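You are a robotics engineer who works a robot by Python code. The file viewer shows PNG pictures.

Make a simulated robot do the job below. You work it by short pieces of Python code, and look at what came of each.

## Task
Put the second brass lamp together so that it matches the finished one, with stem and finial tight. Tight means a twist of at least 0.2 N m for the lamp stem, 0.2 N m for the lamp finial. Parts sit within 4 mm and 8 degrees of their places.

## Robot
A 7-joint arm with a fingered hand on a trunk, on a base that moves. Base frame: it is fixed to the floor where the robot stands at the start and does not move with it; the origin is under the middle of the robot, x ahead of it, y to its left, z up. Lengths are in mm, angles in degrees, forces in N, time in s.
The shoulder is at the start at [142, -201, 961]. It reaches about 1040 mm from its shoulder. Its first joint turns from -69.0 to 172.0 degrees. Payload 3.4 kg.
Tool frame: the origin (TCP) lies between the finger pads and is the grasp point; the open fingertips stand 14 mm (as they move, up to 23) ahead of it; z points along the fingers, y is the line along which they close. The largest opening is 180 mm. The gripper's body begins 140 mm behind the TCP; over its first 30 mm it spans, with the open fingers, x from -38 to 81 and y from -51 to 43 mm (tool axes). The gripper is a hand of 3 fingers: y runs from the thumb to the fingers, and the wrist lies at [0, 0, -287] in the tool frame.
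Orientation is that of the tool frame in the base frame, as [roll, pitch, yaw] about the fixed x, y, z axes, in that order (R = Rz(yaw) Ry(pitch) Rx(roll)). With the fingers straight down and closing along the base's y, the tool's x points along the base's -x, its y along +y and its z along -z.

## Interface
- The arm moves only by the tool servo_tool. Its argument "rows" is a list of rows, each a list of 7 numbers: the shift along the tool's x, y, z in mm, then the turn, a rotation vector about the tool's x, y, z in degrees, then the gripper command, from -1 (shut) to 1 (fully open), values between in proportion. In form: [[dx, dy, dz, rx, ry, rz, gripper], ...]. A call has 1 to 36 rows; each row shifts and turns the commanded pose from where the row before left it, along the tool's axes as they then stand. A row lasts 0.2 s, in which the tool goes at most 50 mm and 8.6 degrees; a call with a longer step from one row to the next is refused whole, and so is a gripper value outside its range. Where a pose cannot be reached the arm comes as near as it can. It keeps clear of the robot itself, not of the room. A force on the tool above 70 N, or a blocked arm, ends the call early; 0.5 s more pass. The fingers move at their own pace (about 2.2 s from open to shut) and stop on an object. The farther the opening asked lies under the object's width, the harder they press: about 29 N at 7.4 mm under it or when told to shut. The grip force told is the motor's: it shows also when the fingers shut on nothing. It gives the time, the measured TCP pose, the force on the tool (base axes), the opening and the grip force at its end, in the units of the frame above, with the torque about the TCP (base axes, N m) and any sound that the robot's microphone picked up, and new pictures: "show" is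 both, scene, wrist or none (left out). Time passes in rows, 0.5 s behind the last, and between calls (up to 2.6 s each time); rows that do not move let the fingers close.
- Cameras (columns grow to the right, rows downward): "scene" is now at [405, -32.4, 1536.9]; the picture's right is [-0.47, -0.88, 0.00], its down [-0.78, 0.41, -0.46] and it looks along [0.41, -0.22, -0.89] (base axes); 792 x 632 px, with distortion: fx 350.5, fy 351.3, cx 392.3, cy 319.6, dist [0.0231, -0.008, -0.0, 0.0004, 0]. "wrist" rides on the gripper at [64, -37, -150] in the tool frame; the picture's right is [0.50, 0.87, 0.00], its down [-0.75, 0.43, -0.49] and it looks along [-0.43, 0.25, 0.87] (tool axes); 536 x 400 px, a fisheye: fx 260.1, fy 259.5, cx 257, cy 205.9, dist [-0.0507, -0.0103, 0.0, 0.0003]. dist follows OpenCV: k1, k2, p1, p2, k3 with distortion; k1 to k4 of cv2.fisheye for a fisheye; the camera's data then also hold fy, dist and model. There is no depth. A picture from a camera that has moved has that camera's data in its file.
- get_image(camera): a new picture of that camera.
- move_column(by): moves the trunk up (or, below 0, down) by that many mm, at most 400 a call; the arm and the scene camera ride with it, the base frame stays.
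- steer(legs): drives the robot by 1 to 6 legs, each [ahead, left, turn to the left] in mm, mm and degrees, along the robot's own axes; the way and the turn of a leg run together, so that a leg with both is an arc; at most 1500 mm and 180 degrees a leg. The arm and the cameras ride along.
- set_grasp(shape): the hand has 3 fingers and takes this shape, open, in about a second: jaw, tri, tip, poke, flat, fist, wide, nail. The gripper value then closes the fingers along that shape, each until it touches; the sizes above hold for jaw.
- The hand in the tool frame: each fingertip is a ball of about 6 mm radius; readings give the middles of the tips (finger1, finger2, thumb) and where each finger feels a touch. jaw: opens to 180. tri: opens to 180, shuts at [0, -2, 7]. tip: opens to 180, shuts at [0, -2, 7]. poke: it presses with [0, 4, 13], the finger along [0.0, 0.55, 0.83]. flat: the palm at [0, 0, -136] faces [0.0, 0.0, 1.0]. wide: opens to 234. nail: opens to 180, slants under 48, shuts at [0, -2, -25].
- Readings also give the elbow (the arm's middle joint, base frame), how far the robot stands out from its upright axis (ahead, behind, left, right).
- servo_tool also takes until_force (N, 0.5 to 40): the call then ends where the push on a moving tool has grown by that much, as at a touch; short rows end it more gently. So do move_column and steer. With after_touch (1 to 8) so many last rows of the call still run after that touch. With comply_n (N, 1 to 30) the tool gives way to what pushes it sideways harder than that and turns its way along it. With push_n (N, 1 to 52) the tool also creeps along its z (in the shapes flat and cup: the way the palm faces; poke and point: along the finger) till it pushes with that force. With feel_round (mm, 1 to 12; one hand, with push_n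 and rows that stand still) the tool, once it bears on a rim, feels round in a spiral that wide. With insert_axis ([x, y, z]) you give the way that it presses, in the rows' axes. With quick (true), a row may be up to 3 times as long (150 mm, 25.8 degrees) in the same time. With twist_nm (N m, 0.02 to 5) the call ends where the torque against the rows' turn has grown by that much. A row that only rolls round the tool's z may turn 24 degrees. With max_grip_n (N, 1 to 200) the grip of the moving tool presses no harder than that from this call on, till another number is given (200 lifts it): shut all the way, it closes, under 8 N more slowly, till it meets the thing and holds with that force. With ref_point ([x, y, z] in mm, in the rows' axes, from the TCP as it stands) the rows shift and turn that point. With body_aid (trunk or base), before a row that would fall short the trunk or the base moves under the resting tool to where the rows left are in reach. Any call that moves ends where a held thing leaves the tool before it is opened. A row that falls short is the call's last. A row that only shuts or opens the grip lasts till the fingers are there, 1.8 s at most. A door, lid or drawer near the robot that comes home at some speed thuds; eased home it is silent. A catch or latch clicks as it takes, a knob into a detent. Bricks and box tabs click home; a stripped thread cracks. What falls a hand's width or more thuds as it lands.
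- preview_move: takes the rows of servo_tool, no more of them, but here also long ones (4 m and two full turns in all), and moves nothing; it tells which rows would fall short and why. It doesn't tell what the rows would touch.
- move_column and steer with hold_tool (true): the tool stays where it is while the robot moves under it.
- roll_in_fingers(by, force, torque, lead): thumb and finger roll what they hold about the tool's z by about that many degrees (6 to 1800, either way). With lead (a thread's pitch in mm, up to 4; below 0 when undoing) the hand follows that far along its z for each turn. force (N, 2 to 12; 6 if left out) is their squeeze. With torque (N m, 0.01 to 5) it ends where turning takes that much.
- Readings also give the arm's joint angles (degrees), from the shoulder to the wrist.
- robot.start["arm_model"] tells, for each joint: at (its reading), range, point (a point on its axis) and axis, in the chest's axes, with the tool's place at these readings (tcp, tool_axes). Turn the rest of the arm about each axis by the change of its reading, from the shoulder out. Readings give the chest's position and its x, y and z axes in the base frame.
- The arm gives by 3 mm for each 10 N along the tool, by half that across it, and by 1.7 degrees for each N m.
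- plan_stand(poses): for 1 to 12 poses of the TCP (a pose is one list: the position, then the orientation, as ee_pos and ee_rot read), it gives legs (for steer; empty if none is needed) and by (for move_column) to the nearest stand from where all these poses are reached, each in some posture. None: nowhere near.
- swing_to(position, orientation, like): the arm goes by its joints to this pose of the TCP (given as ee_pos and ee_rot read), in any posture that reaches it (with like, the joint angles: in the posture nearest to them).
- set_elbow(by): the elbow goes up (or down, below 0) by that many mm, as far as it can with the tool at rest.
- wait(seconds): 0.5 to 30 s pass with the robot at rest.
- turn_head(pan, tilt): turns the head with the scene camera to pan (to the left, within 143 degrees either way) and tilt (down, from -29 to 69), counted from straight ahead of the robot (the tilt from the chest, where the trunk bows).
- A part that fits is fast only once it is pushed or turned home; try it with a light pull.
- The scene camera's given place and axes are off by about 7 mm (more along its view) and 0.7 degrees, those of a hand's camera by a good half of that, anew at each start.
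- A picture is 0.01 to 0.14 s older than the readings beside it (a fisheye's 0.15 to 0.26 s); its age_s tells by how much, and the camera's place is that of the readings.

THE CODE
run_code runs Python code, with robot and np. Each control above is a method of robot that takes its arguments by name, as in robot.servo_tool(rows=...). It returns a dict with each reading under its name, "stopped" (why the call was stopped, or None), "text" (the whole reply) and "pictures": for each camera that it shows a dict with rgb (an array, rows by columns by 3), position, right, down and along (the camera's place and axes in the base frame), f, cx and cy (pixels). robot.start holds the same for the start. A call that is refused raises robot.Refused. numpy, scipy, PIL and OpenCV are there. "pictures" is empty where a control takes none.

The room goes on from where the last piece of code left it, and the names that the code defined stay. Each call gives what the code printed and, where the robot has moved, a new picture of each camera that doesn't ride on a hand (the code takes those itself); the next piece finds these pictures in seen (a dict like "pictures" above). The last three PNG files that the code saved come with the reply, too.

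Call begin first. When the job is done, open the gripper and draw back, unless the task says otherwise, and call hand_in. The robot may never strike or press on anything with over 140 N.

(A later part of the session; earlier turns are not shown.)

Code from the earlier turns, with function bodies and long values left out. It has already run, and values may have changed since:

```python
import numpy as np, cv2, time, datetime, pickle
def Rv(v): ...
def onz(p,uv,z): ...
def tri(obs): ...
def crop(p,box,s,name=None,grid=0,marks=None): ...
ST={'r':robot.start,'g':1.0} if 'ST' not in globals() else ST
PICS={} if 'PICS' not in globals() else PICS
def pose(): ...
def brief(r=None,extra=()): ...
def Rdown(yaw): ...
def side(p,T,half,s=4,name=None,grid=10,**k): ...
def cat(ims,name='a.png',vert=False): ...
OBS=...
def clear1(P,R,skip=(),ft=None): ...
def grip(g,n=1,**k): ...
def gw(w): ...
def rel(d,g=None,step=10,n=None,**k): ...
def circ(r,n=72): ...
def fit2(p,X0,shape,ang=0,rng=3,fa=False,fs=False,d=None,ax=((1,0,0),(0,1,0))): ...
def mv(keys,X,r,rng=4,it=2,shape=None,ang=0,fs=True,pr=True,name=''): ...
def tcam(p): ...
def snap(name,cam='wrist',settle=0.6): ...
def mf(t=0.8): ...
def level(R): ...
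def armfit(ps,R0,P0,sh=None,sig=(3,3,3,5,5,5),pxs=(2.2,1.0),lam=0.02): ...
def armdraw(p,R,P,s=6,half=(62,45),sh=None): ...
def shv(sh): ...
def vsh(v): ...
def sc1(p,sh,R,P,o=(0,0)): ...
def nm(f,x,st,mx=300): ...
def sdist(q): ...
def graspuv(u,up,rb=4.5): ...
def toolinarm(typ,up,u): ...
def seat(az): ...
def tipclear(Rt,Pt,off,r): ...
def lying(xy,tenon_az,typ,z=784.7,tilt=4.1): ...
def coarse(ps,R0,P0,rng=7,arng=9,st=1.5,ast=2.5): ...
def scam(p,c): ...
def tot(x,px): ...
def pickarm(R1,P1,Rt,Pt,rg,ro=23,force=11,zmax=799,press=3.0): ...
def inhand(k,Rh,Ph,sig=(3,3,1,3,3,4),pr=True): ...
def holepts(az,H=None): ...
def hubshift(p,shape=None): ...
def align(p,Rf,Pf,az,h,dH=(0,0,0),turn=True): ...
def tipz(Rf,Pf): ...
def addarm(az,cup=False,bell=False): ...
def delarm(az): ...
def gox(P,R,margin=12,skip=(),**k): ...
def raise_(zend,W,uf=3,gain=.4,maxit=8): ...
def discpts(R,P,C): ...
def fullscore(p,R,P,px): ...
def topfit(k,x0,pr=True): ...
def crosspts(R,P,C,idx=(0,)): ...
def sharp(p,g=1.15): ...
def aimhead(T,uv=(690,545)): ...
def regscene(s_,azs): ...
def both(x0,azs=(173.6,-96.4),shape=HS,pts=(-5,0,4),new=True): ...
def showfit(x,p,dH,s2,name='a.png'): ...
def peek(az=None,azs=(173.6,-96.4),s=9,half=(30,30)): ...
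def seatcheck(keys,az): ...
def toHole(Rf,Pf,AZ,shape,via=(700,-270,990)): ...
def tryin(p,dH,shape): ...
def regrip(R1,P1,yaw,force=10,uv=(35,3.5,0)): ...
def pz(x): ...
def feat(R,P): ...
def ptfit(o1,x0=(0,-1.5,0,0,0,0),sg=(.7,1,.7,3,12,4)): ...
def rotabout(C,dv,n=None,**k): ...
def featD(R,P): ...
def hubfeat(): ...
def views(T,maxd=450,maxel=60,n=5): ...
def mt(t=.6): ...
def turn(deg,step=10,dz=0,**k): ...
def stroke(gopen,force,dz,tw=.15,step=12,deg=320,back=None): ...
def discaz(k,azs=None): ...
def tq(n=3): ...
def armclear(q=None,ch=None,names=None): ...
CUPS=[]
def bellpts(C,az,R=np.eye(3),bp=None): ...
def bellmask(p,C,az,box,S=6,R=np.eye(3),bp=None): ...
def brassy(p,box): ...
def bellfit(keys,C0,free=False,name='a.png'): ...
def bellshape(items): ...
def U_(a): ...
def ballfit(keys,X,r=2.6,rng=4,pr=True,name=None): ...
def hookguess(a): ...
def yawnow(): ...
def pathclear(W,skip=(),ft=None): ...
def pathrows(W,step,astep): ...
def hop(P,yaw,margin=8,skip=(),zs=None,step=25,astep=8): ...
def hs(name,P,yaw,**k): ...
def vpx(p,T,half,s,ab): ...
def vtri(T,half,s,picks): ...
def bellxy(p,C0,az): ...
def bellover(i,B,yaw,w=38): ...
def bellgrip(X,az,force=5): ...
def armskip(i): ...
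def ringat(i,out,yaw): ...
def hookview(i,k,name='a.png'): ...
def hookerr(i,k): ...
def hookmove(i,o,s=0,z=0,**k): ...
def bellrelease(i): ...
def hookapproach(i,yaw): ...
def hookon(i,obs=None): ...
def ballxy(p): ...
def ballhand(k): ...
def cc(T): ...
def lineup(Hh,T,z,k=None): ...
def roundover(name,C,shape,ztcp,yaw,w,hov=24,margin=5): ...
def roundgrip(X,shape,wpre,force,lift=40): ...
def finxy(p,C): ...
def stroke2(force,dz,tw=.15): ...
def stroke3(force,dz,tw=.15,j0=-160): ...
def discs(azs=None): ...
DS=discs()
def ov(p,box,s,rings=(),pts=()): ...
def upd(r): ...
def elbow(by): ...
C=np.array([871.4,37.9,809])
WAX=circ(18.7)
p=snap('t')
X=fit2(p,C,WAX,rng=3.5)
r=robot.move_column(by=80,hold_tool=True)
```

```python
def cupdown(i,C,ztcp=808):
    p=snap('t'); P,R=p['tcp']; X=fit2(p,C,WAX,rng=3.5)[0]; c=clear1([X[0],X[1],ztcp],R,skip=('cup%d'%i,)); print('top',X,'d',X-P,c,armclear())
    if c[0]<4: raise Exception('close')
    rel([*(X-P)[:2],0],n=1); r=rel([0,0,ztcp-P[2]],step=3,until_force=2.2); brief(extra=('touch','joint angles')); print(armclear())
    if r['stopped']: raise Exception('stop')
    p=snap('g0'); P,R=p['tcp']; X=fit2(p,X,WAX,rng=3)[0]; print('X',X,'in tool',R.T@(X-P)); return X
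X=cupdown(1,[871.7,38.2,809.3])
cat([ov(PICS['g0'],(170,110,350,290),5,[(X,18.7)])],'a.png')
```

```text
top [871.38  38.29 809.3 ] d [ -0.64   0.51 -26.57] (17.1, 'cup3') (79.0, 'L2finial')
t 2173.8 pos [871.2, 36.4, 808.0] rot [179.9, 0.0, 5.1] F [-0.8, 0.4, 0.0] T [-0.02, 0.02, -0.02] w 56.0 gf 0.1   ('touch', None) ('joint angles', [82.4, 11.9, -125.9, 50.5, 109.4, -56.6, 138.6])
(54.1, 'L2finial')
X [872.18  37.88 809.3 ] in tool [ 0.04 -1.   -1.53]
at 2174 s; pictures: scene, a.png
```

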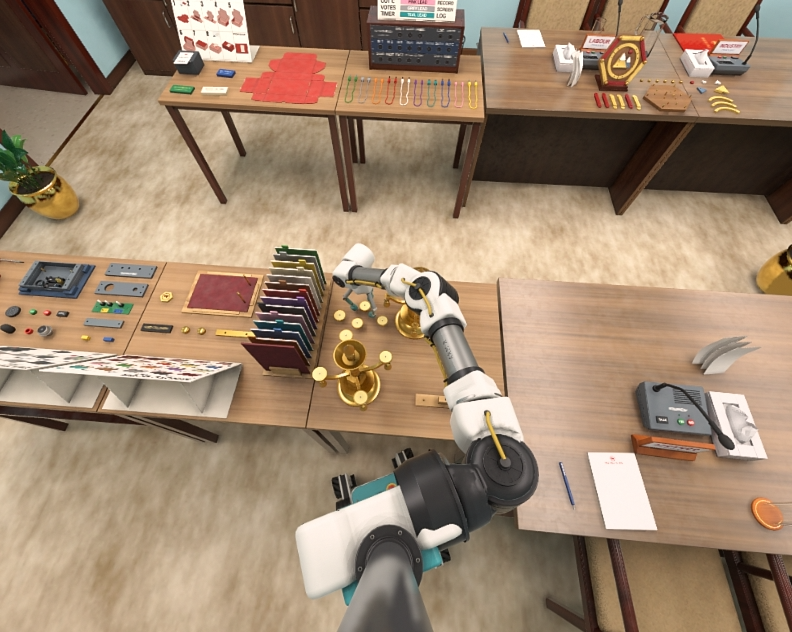

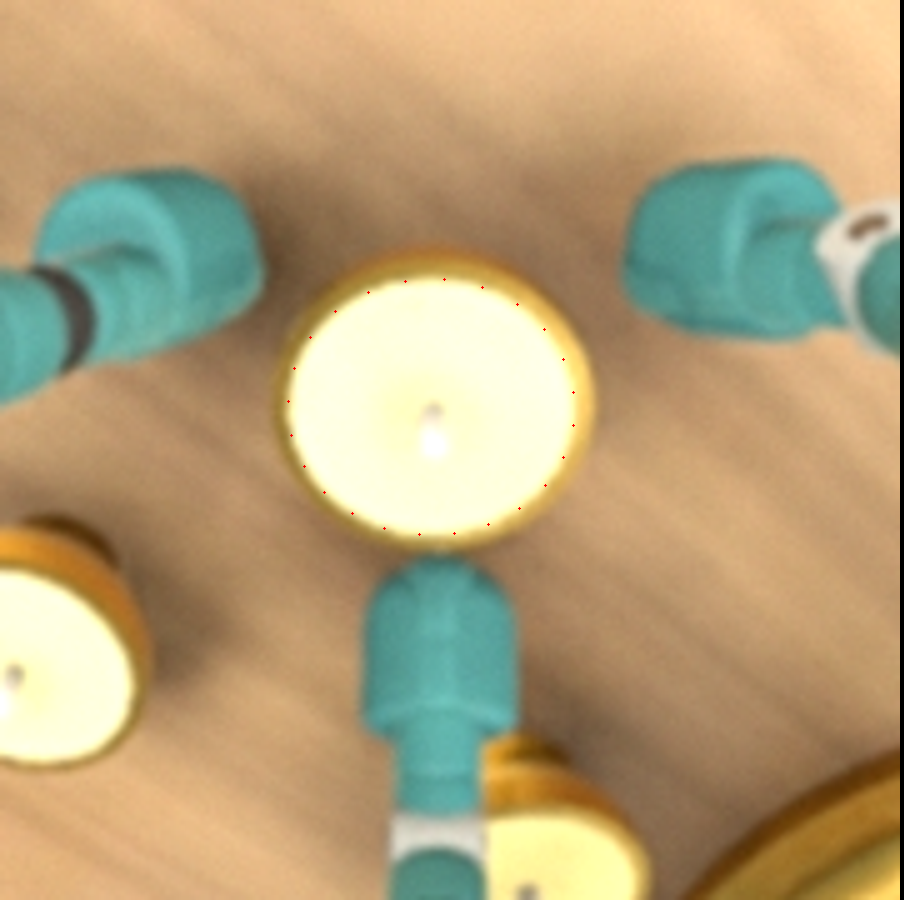

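```python
z0=roundgrip(X,WAX,46,5,lift=40)
```

```text
t 2178.1 pos [871.1, 39.0, 807.9] rot [180.0, 0.0, 5.1] F [0.0, -0.5, 0.4] T [-0.03, -0.01, 0.01] w 36.0 gf 5.3   ('touch', [[17.2, 9.5, 5.4], [-16.1, 9.7, 4.6], [-0.2, -18.6, 4.8]]) ('fingertips', [[21.0, 11.5, 7.8], [-19.8, 11.3, 7.6], [-0.2, -22.8, 7.2]]) ('mean force', [0.06, -0.27, 0.1])
t 2180.8 pos [871.5, 38.6, 847.6] rot [-180.0, 0.1, 4.6] F [0.3, -0.7, -0.4] T [-0.02, -0.01, 0.03] w 36.0 gf 4.7   ('touch', [[16.8, 8.8, 4.4], [-15.2, 10.2, 5.1], [0.5, -19.4, 4.9]])
[-0.1  -0.44 -0.53] z0 807.918596614359
g0 [-0.01 -0.95 -1.38]
g1 [-0.41  0.45 -1.38]
g2 [-0.42  0.43 -1.38]
at 2181 s; pictures: scene, a.png
```

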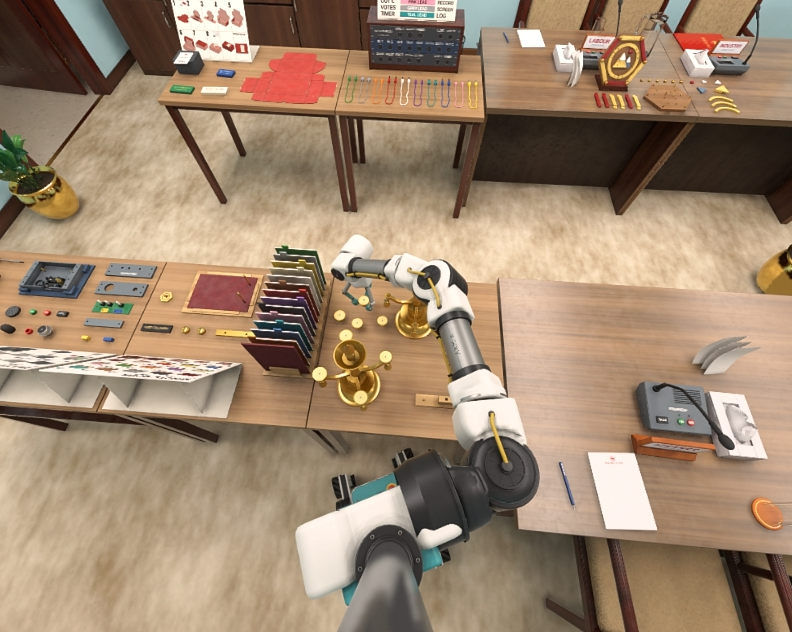

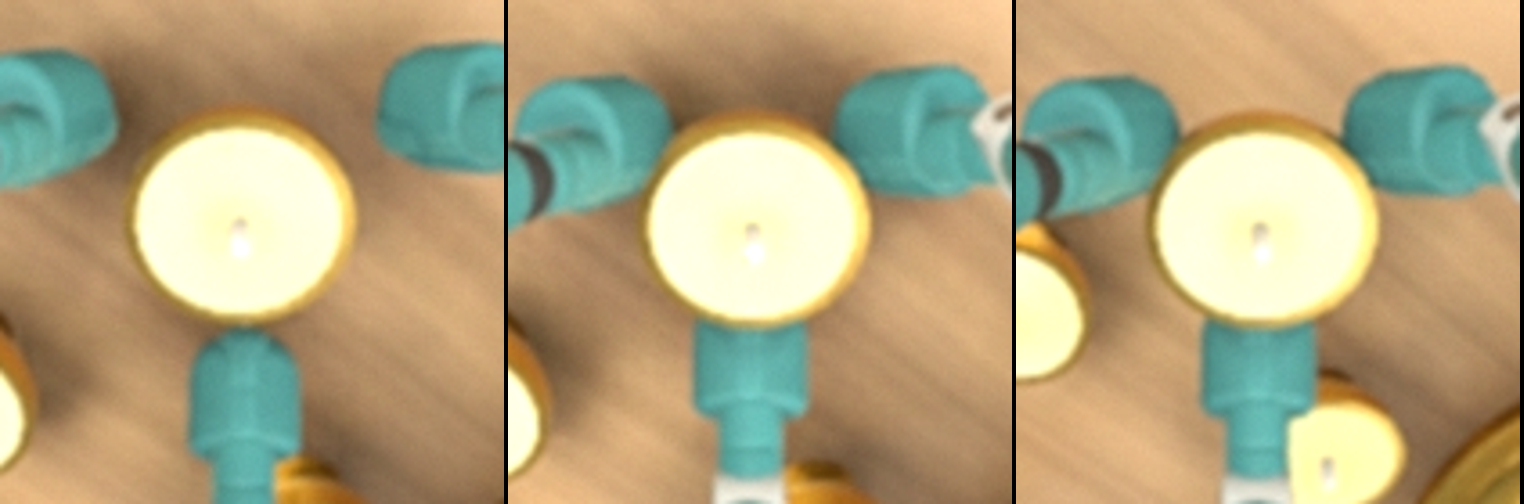

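```python
Hh=np.array([-0.42,0.44,-1.38])
P,R=pose(); gox([P[0],P[1],1030],R,margin=6,skip=('cup1',)); OBS.pop('cup1',None)
gox([935,-60,1030],Rdown(23),margin=10)
gox([915,-163,1030],Rdown(23),margin=10); level(Rdown(23)); brief(extra=('touch','joint angles')); print(armclear())
p=snap('d0'); D=fit2(p,[914.5,-162.8,948.5],circ(10.5),rng=4); print(D, p['tcp'][0]); print(fit2(tcam(p),Hh,WAX,rng=3)[0])
cat([ov(p,(190,110,330,270),6,[(D[0],10.5)],[D[0]+[0,0,10]])],'a.png')
```

```text
t 2186.7 pos [914.0, -161.8, 1029.1] rot [-179.9, 0.0, 23.0] F [0.3, -0.4, -0.6] T [0.02, -0.03, 0.02] w 36.1 gf 4.7   ('touch', [[16.3, 8.6, 4.1], [-17.3, 8.9, 6.0], [0.5, -20.3, 4.1]]) ('joint angles', [107.2, 39.1, -124.3, 72.3, 110.2, -72.5, 111.4])
(146.9, 'L2finial')
(array([ 915.64, -163.57,  948.5 ]), np.float64(0.0), np.float64(0.0), np.float64(6.71482907070054), np.float64(1.0)) [ 914.71 -161.64 1028.98]
[ 0.92  2.25 -1.38]
at 2187 s; pictures: scene, a.png
```

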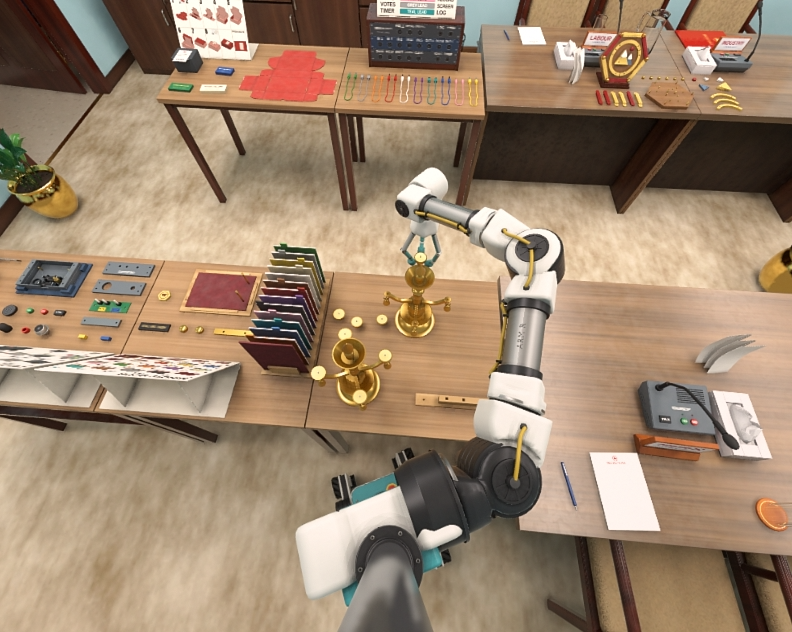

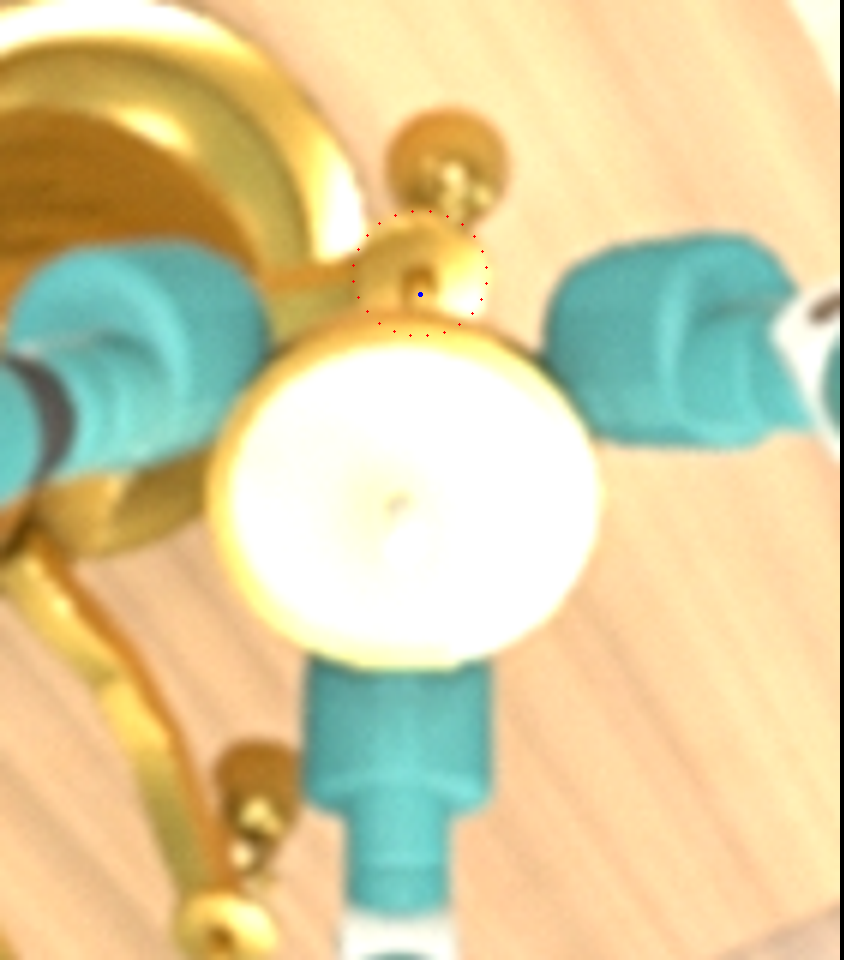

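```python
def discfit(i,yaw,z=1030,C0=None):
    C0=np.array(DS[i] if C0 is None else C0,float); C0[2]=948.5
    u=U_(yaw+30); T=C0-14*u
    gox([T[0],T[1],z],Rdown(yaw),margin=10,skip=armskip(i)); level(Rdown(yaw))
    p=snap('d1'); D=fit2(p,C0,circ(10.5),rng=4); print('disc',D[0],D[3:], p['tcp'][0])
    return D[0]
D1=discfit(0,23,C0=[915.5,-163.5,948.5])
def handov(k,Hh,s=6,box=(190,110,330,270),rings=(),pts=()):
    p=PICS[k]; P,R=p['tcp']; return ov(p,box,s,[(P+R@Hh,18.7),(P+R@Hh,20.5)]+list(rings),list(pts))
cat([handov('g2',Hh,5),handov('d1',Hh,5,rings=[(D1,10.5)],pts=[D1+[0,0,10],D1])],'a.png')
```

```text
disc [ 916.77 -163.4   948.5 ] (np.float64(6.510606928004159), np.float64(1.0)) [ 908.62 -174.2  1029.65]
at 2189 s; pictures: scene, a.png
```

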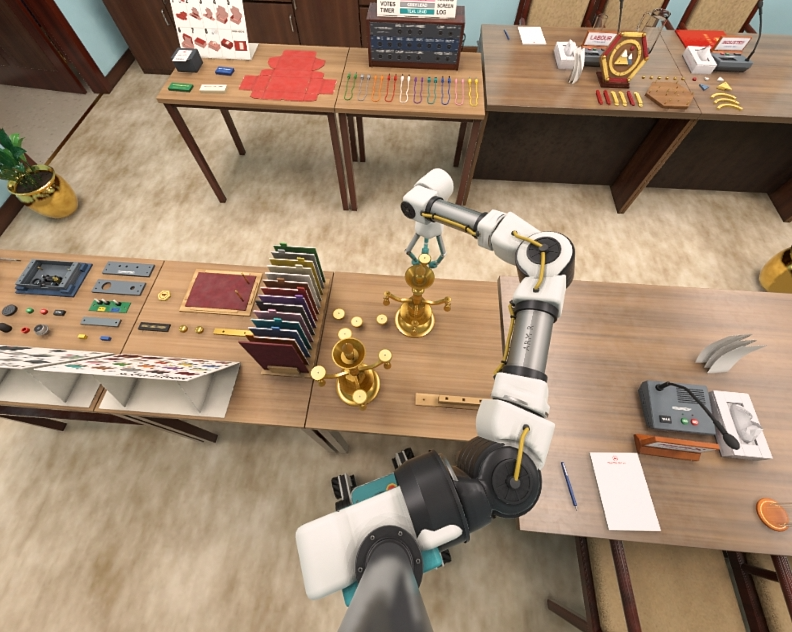

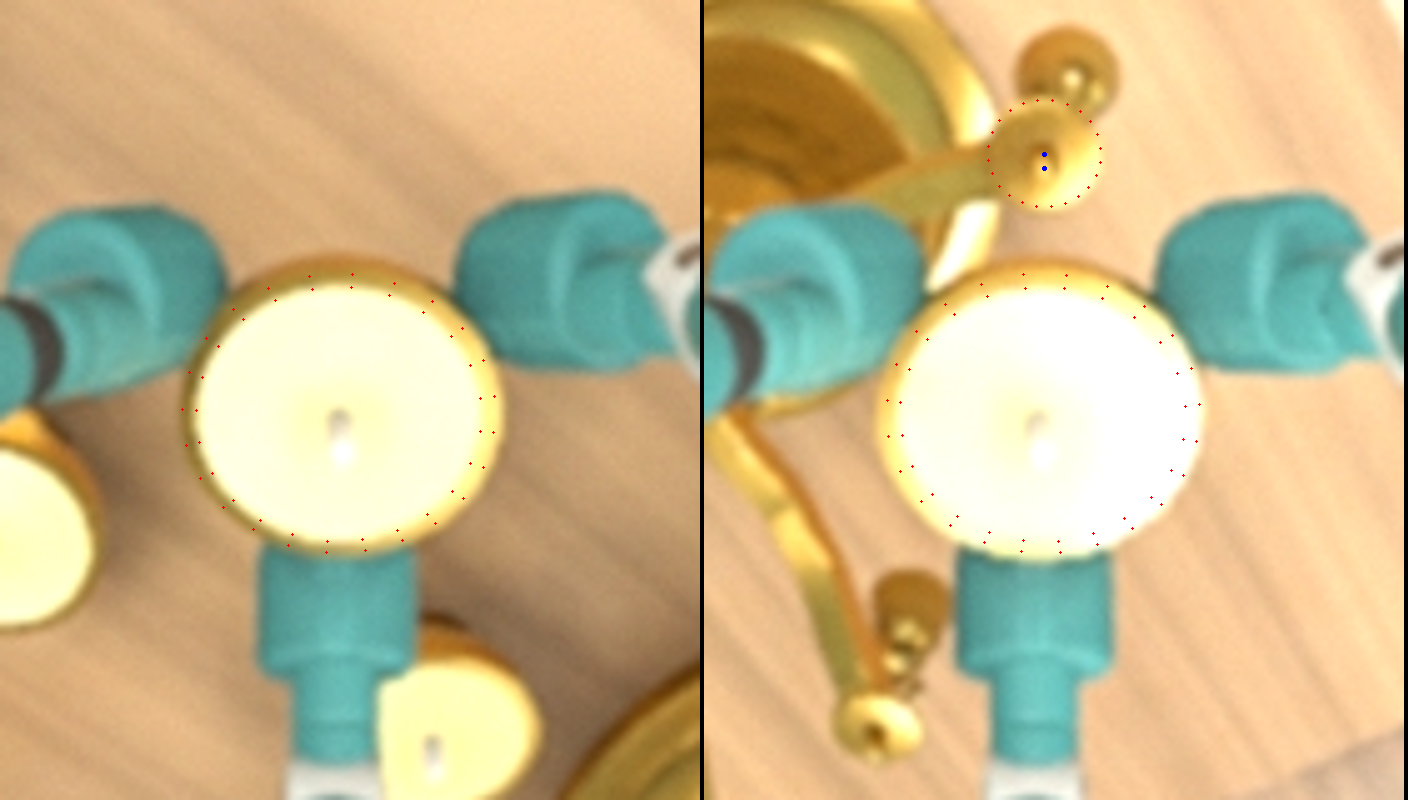

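```python
lineup(Hh,D1,992,'d1'); W=mf(.8); brief(); print('W',W)
p=snap('d2',settle=0)
r=rel([0,0,-19],step=1.0,until_force=2.0); brief(extra=('touch',)); F=mf(.8); print('F',F-W, pose()[0])
p=snap('d3',settle=0)
cat([handov('d2',Hh,5),handov('d3',Hh,5)],'a.png')
```

```text
t 2192.0 pos [915.7, -164.2, 992.1] rot [-179.9, 0.0, 23.0] F [0.3, 0.3, -0.9] T [0.01, 0.0, 0.03] w 36.0 gf 5.3  
W [-0.07  0.03 -0.38]
t 2196.7 pos [915.2, -164.1, 974.1] rot [-179.9, 0.0, 23.0] F [0.8, 0.2, 0.3] T [0.02, 0.0, 0.01] w 33.8 gf 4.6   ('touch', [[16.1, 9.3, 4.8], [-15.2, 7.5, 4.9], [-0.1, -17.8, 4.9]])
F [0.33 0.53 0.6 ] [ 915.1 -164.3  973.8]
at 2198 s; pictures: scene, a.png
```

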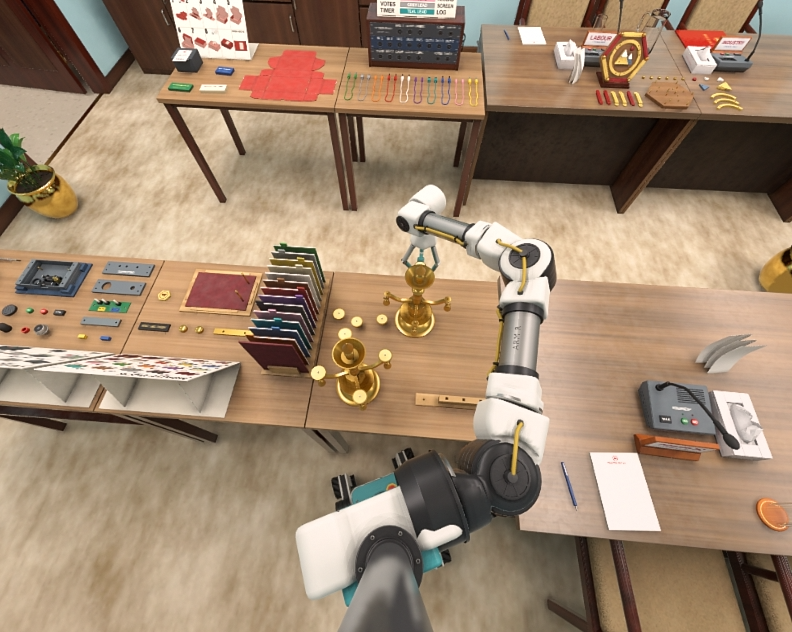

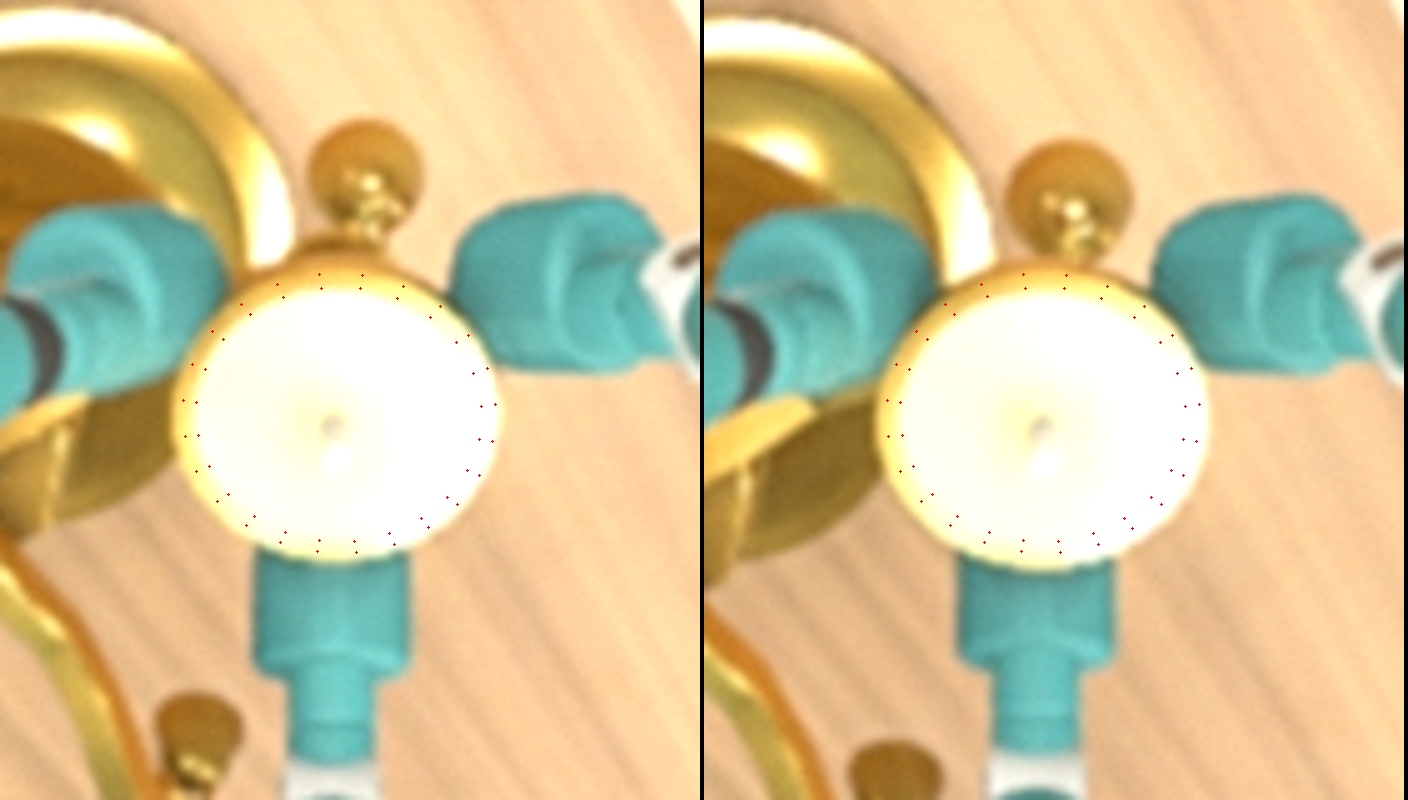

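```python
grip(gw(54),3); brief(extra=('touch',)); p=snap('e0')
r=rel([0,0,30],step=5,until_force=3); brief(extra=('touch',)); p=snap('e1')
P,R=pose(); gox(P+[25,15,15],R,margin=10,skip=armskip(0)); p=snap('e2')
Xc=mv(['e0','e1','e2'],[915.8,-163.8,978],20.5,rng=3); print(Xc)
cat([ov(PICS[k],(190,110,330,300),3.8,[(Xc,20.5)]) for k in ('e0','e1','e2')],'a.png')
```

```text
t 2199.3 pos [915.1, -164.3, 973.8] rot [-179.9, 0.0, 23.0] F [0.8, 0.4, 0.1] T [0.0, 0.01, -0.03] w 54.9 gf 0.0   ('touch', None)
t 2201.8 pos [915.9, -164.5, 1002.9] rot [-179.9, 0.0, 23.0] F [0.2, -0.3, 0.0] T [0.03, 0.0, -0.01] w 54.9 gf 0.1   ('touch', None)
 [ 917.05 -163.41  982.57] err [0.9, 1.3, 0.6] r [20.1, 19.0, 20.1]
[ 917.05 -163.41  982.57]
at 2204 s; pictures: scene, a.png
```

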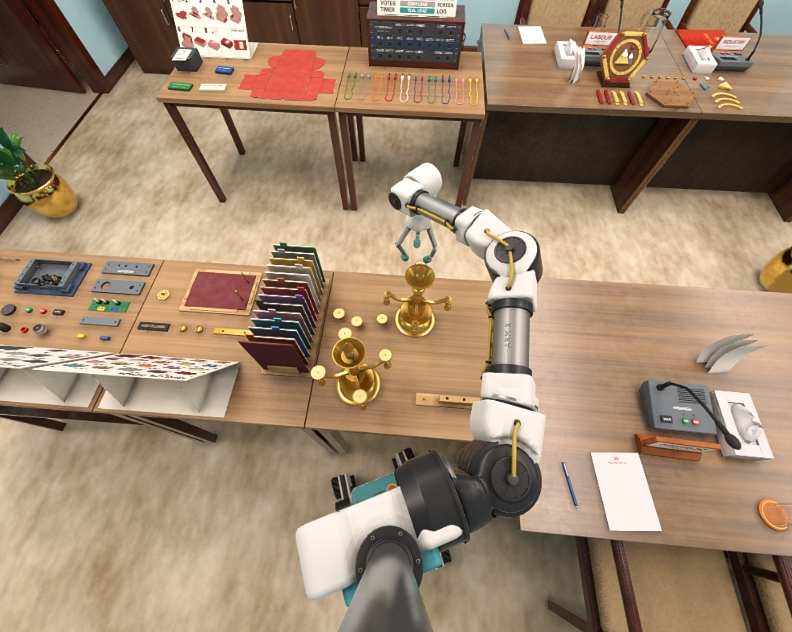

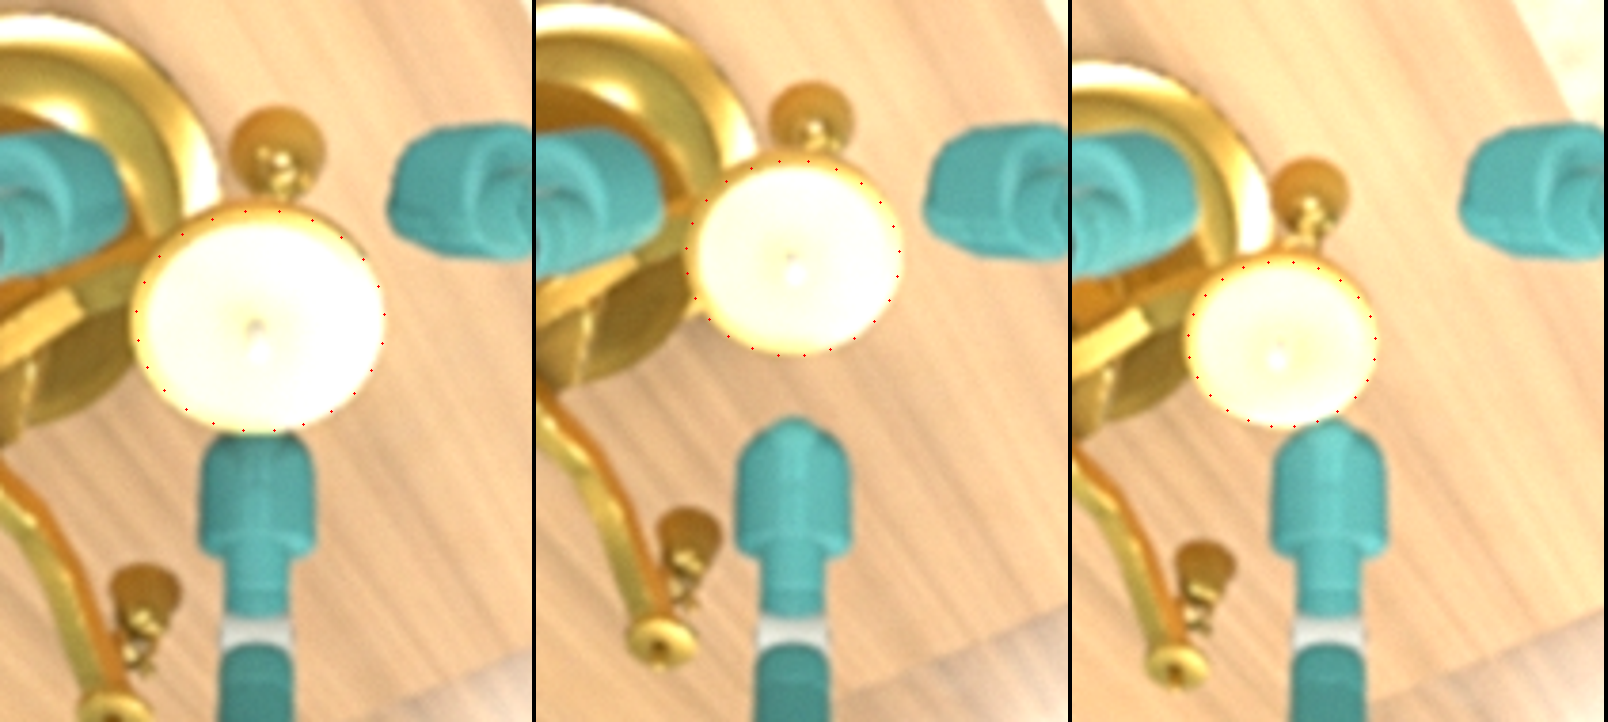

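```python
OBS['L2cup0']=(916,-163.6,22,945,990)
C=CUPS[0]
print([(y,)+clear1([C[0],C[1],808],Rdown(y),skip=('cup0',)) for y in range(150,230,10)])
P,R=pose(); gox([P[0],P[1],1040],R,margin=10)
gox([935,-40,1040],Rdown(90),margin=10)
gox([880,40,1000],Rdown(180),margin=10); brief(extra=('joint angles',)); print(armclear()); p=snap('v0')
gox([800,40,930],Rdown(180),margin=10); brief(extra=('joint angles',)); print(armclear()); p=snap('v1')
crop(sharp(PICS['v0']),(0,0,536,400),2.5,'a.png',grid=50); crop(sharp(PICS['v1']),(0,0,536,400),2.5,'b.png',grid=50)
```

```text
[(150, -4.1, 'folders2'), (160, 1.2, 'cup2'), (170, 4.1, 'cup2'), (180, 8.9, 'cup2'), (190, 11.6, 'folders2'), (200, 11.6, 'folders3'), (210, 2.5, 'folders2'), (220, -5.7, 'folders2')]
t 2211.3 pos [880.3, 40.2, 999.4] rot [-180.0, 0.1, 179.9] F [0.4, -0.2, 0.1] T [0.01, -0.02, 0.01] w 54.9 gf 0.1   ('joint angles', [93.2, 23.1, -106.9, 67.7, 98.3, -76.5, -28.3])
(147.3, 'L2finial')
t 2213.2 pos [799.0, 39.2, 930.0] rot [179.9, 0.2, 179.9] F [-0.2, 0.5, 0.0] T [0.01, 0.0, -0.01] w 54.9 gf 0.0   ('joint angles', [89.6, 29.5, -110.0, 87.5, 89.8, -69.7, -13.3])
(106.9, 'L2finial')
at 2214 s; pictures: scene, a.png, b.png
```

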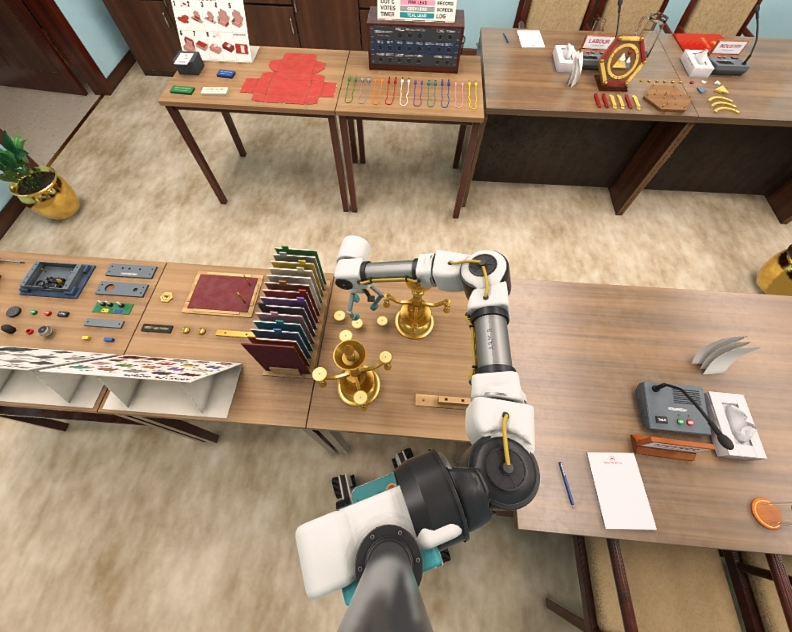

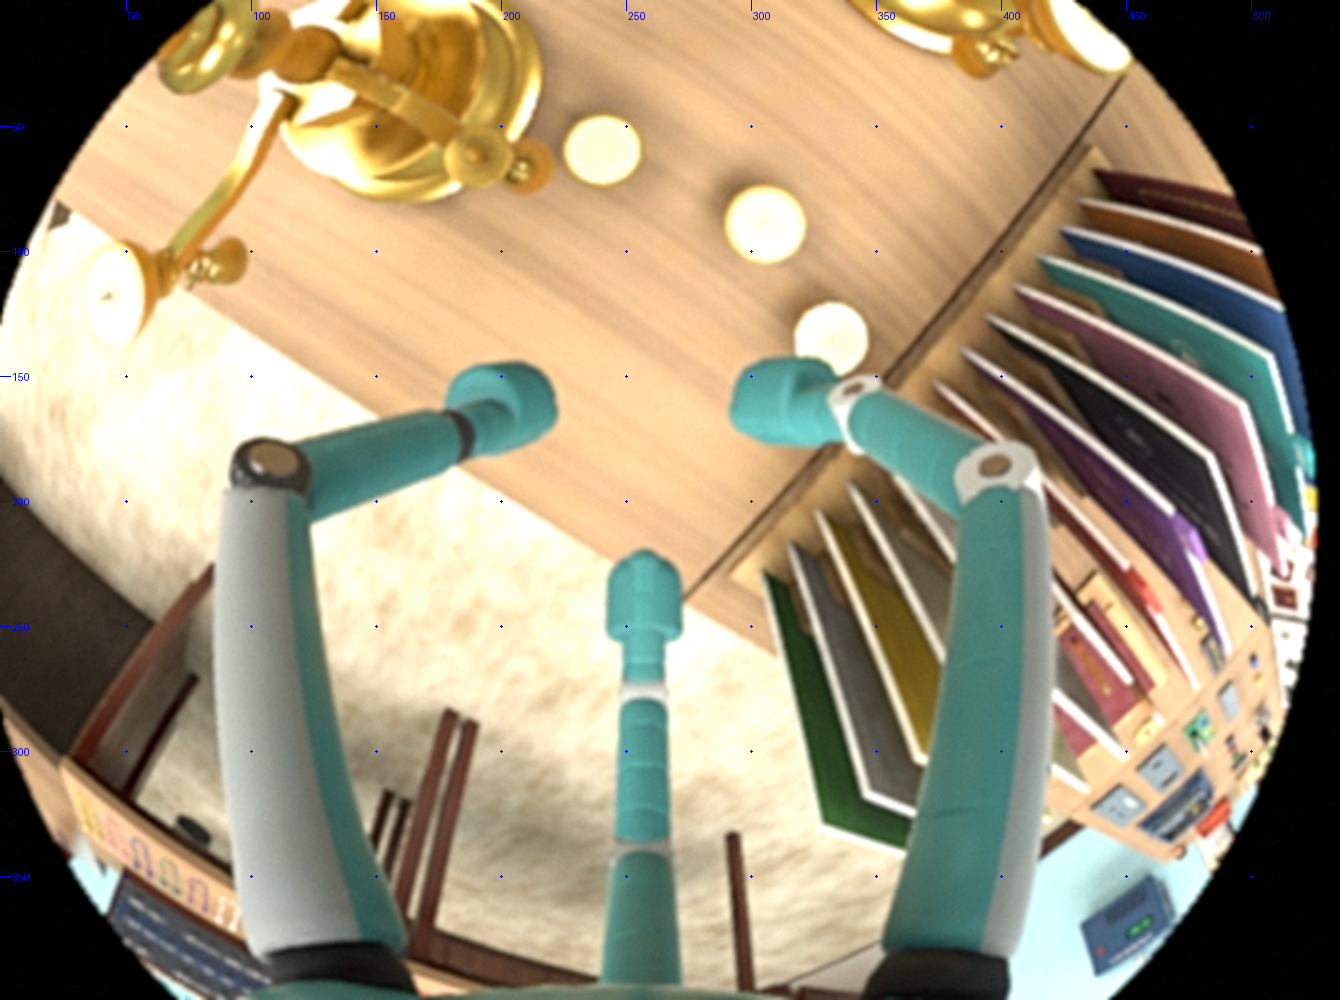

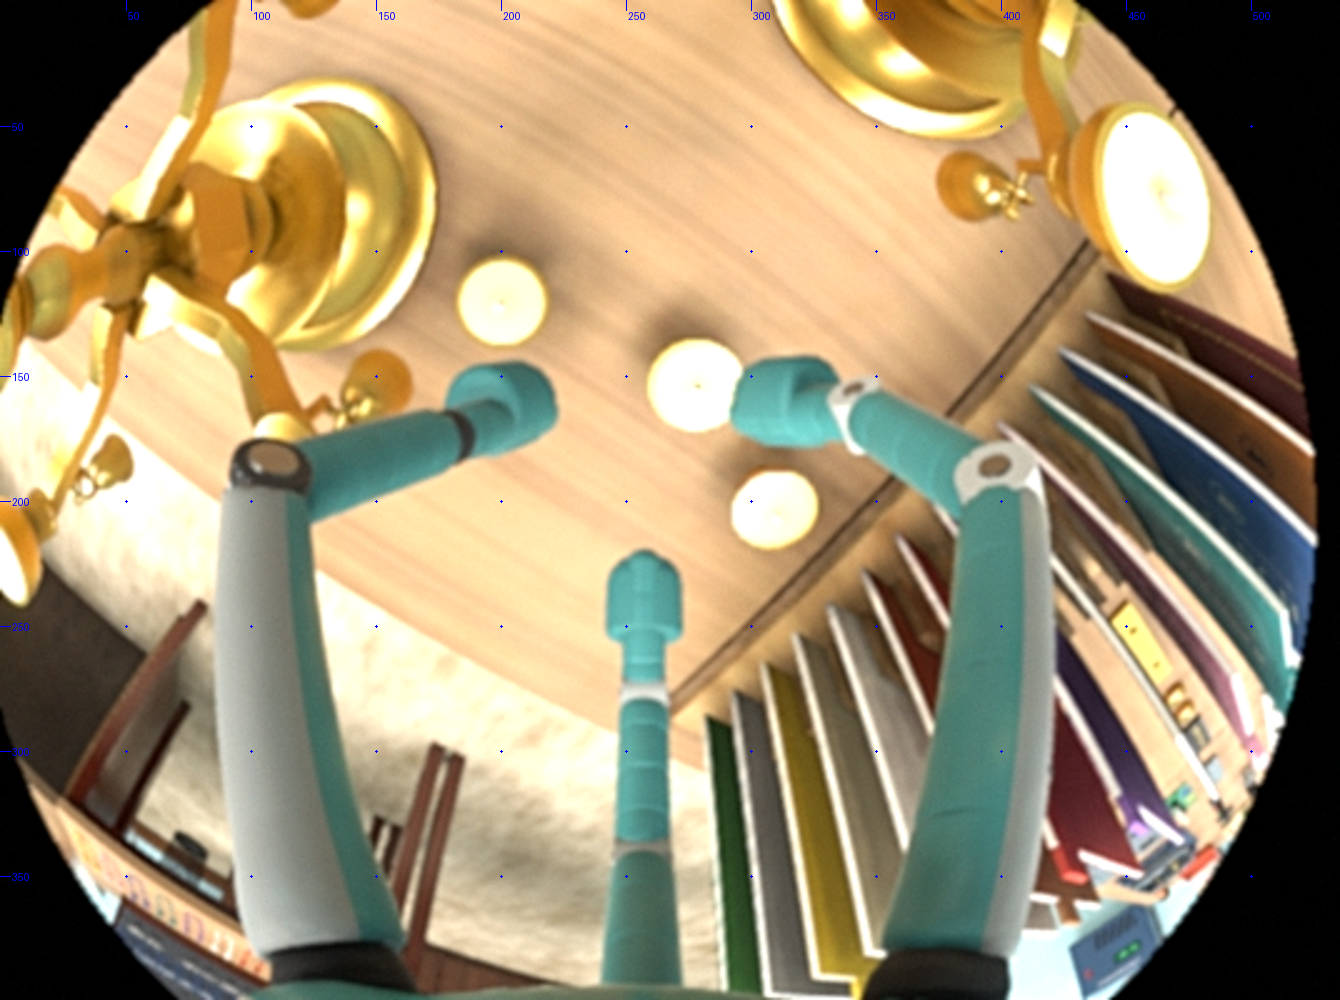

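```python
pairs={'green b':((765,572),(707,717)),'gray b':((790,542),(733,692)),'gray t':((865,795),(770,992)),'olive b':((818,512),(763,665)),'olive t':((918,762),(815,975)),'teal b':((1040,258),(1032,386)),'teal t':((1272,355),(1283,608)),'pink b':((1016,287),(1000,425)),'pink t':((1243,403),(1235,678))}
for n,(a,b) in pairs.items():
    print(n,tri([(PICS['v0'],np.array(a)/2.5-.5),(PICS['v1'],np.array(b)/2.5-.5)]))
for i in (0,2,3): print(i,mv(['v0','v1'],[CUPS[i][0],CUPS[i][1],809],20,rng=3))
cat([side(PICS['v0'],[916,-163.6,960],(45,55),s=8,grid=0),side(PICS['v1'],[916,-163.6,960],(45,55),s=8,grid=0),side(PICS['v1'],[664.6,90,960],(45,55),s=8,grid=0)],'a.png')
```

```text
green b (array([990.18, 197.78, 788.79]), [0.3, 0.3])
gray b (array([961.28, 198.23, 789.78]), [0.2, 0.2])
gray t (array([966.54, 202.83, 993.79]), [0.3, 0.3])
olive b (array([933.23, 201.56, 788.94]), [0.1, 0.1])
olive t (array([937.73, 206.12, 995.09]), [0.8, 0.8])
teal b (array([700.4 , 230.87, 783.63]), [0.3, 0.4])
teal t (array([699.84, 227.34, 995.99]), [0.8, 1.0])
pink b (array([730.82, 223.34, 789.9 ]), [0.3, 0.4])
pink t (array([731.02, 219.19, 999.3 ]), [0.2, 0.2])
 [833.26 132.5  809.08] err [0.1, 0.1] r [21.4, 21.4]
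0 [833.26 132.5  809.08]
 [799.03  65.62 810.05] err [0.0, 0.0] r [20.8, 21.3]
2 [799.03  65.62 810.05]
 [807.21 -27.54 809.7 ] err [0.1, 0.1] r [18.9, 18.8]
3 [807.21 -27.54 809.7 ]
at 2214 s; pictures: none, as the robot has not moved
```

```python
for k in ('folders','folders2','folders3'): OBS.pop(k,None)
for j,x in enumerate(range(630,1011,25)):
    OBS['fold%d'%j]=(x+9,221-(x-731)*0.088-3+100,100,770,1015)
CUPS[0]=np.array([833.3,132.5,809.3]); CUPS[2]=np.array([799,65.6,809.3]); CUPS[3]=np.array([807.2,-27.8,809.3])
for i in (0,2,3): OBS['cup%d'%i]=(CUPS[i][0],CUPS[i][1],22,770,815)
for i in (0,2):
    C=CUPS[i]; print(i,[(y,)+clear1([C[0],C[1],808],Rdown(y),skip=('cup%d'%i,)) for y in range(60,260,10)])
ims=[side(PICS['v0'],[916,-163.6,960],(45,55),s=4,grid=0),side(PICS['v1'],[916,-163.6,960],(45,55),s=4,grid=0),side(PICS['v1'],[664.6,90,960],(45,55),s=4,grid=0)]
print([i.size for i in ims]); cat(ims,'c.png')
```

```text
0 [(60, -26.4, 'fold8'), (70, -23.6, 'fold8'), (80, -19.5, 'fold7'), (90, -12.3, 'fold7'), (100, -3.9, 'fold6'), (110, 0.4, 'fold9'), (120, 0.1, 'fold8'), (130, 2.4, 'fold8'), (140, 1.1, 'cup2'), (150, -0.9, 'cup2'), (160, -0.4, 'cup2'), (170, 2.6, 'cup2'), (180, 7.5, 'cup2'), (190, 13.5, 'cup2'), (200, 11.8, 'fold10'), (210, 6.4, 'fold10'), (220, 1.8, 'fold9'), (230, 0.1, 'fold9'), (240, -0.2, 'fold8'), (250, 2.1, 'fold8')]
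2 [(60, 10.9, 'cup0'), (70, 5.4, 'cup0'), (80, 1.3, 'cup0'), (90, -0.6, 'cup0'), (100, -0.0, 'cup0'), (110, 2.9, 'cup0'), (120, 7.7, 'cup0'), (130, 10.9, 'L1cup1'), (140, 8.2, 'L1cup1'), (150, 11.0, 'L1cup1'), (160, 18.6, 'L1cup1'), (170, 16.5, 'cup0'), (180, 10.0, 'cup0'), (190, 4.5, 'cup0'), (200, 0.4, 'cup0'), (210, -1.3, 'cup0'), (220, -0.5, 'cup0'), (230, 2.8, 'cup0'), (240, 7.8, 'cup0'), (250, 6.8, 'arm83_8')]
[(360, 440), (360, 440), (360, 440)]
at 2214 s; pictures: c.png
```

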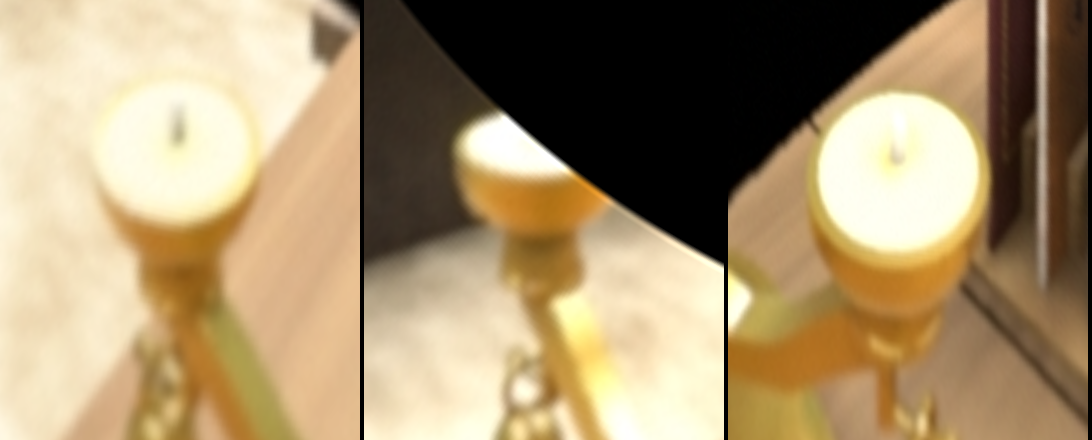

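```python
C=CUPS[2]; grip(gw(56),2)
for z in (900,836):
    gox([C[0],C[1],z],Rdown(163),skip=('cup2',),margin=8); brief(extra=('joint angles',)); ac=armclear(); print(ac)
    if ac[0]<40: raise Exception('arm')
level(Rdown(163))
X=cupdown(2,C)
cat([ov(PICS['g0'],(170,110,350,290),5,[(X,18.7)])],'a.png')
```

```text
t 2215.8 pos [798.9, 66.2, 899.4] rot [180.0, -0.2, 163.4] F [-0.7, -0.6, -0.3] T [0.01, 0.01, -0.04] w 56.9 gf 0.1   ('joint angles', [86.0, 24.9, -109.4, 81.7, 89.2, -68.6, 2.6])
(101.5, 'L2finial')
t 2217.0 pos [797.8, 65.9, 837.2] rot [-179.6, 0.3, 162.9] F [-0.5, -0.2, -0.2] T [0.0, 0.01, -0.02] w 56.9 gf 0.0   ('joint angles', [80.0, 22.2, -110.2, 75.9, 85.6, -64.9, 2.0])
(77.3, 'L2finial')
top [797.38  68.57 809.3 ] d [ -1.64   2.12 -28.42] (18.5, 'cup0') (75.1, 'L2finial')
t 2221.2 pos [796.8, 66.9, 805.8] rot [179.9, 0.0, 162.9] F [-0.1, 0.2, 0.6] T [-0.01, 0.0, -0.01] w 56.9 gf 0.1   ('touch', None) ('joint angles', [76.8, 20.9, -110.0, 72.5, 84.4, -62.7, 0.8])
(70.6, 'L2finial')
X [799.42  67.38 809.3 ] in tool [-1.23  0.93 -3.07]
at 2222 s; pictures: scene, a.png
```

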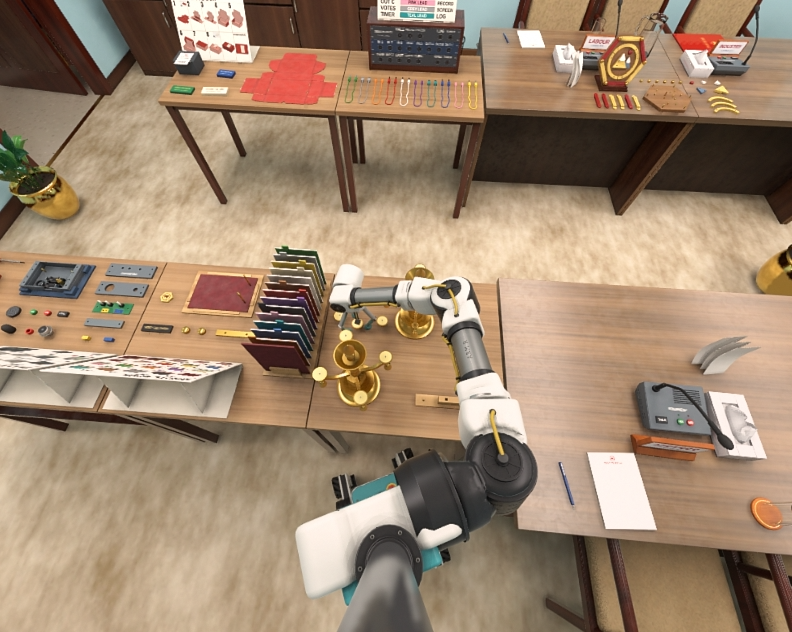

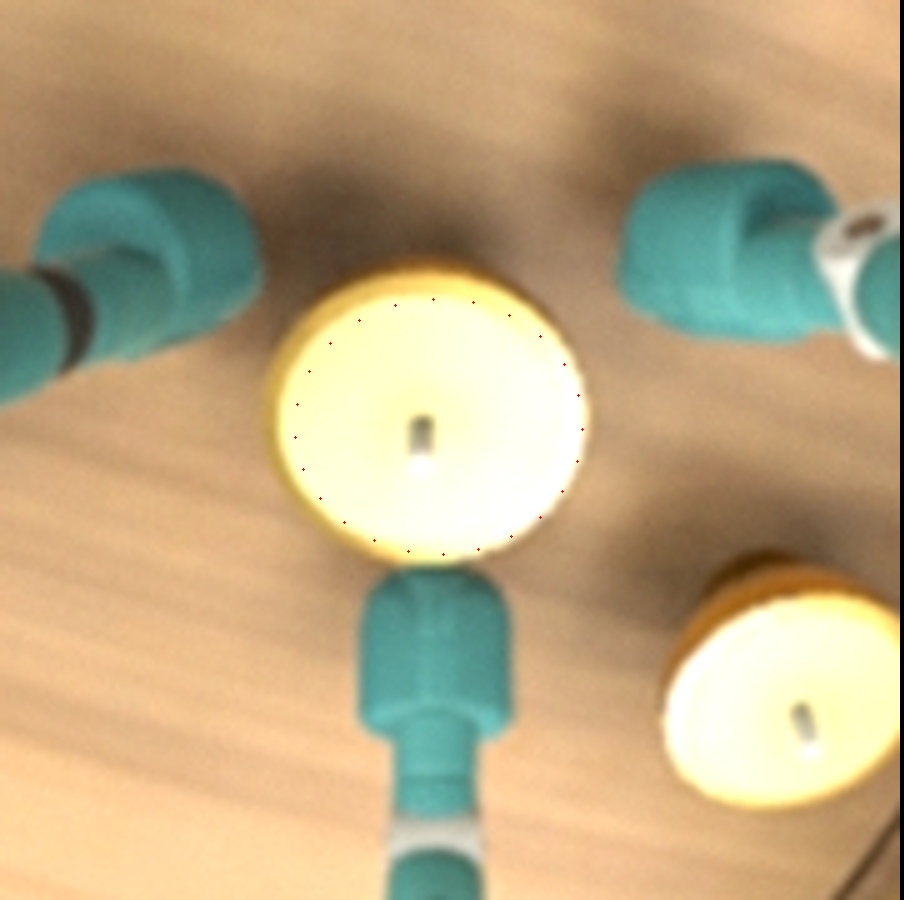

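```python
def wick(k,disp,box=(170,110),s=5,z=808.7):
    return onz(PICS[k],np.array(box)+np.array(disp)/s-.5,z)
X=wick('g0',(422,423)); P0,R0=PICS['g0']['tcp']; print(X,R0.T@(X-P0),P0)
rel([0,0,808-(P0[2]+805.8)/2],n=1); p=snap('g0b'); print(p['tcp'][0])
def cupgrip(d,lift=40,force=5):
    rel([d[0],d[1],0],n=1); grip(gw(46),2)
    grip(-1,1,max_grip_n=force); grip(-1,4)
    brief(extra=('touch','fingertips','mean force'))
    p=snap('g1',settle=0); z0=p['tcp'][0][2]
    rel([0,0,lift],step=5); snap('g2'); brief(extra=('touch',)); print(mf(.6),'z0',z0)
    cat([handov(k,np.array([0,0,z0-809.3]),5) for k in ('g1','g2')],'a.png'); return z0
z0=cupgrip(X-P0)
```

```text
[798.8   64.96 808.7 ] [-1.35 -1.56 -2.47] [797.98  66.85 806.23]
[798.18  67.79 809.17]
t 2227.0 pos [799.4, 66.8, 809.2] rot [179.9, 0.0, 162.9] F [0.4, 0.1, 0.2] T [0.0, 0.02, -0.01] w 35.9 gf 4.3   ('touch', [[18.8, 10.2, 5.0], [-17.6, 8.8, 5.5], [-0.5, -18.3, 4.2]]) ('fingertips', [[21.1, 12.3, 6.6], [-19.8, 10.9, 7.2], [-0.4, -23.1, 6.7]]) ('mean force', [-0.21, -0.14, 0.3])
t 2229.6 pos [799.4, 65.3, 847.9] rot [179.9, 0.0, 162.9] F [0.0, 0.0, -1.0] T [0.0, -0.01, 0.01] w 35.1 gf 6.0   ('touch', [[17.5, 11.5, 5.3], [-17.2, 9.0, 6.0], [0.0, -20.2, 3.8]])
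[-0.26 -0.36 -0.75] z0 808.5049219266707
at 2230 s; pictures: scene, a.png
```

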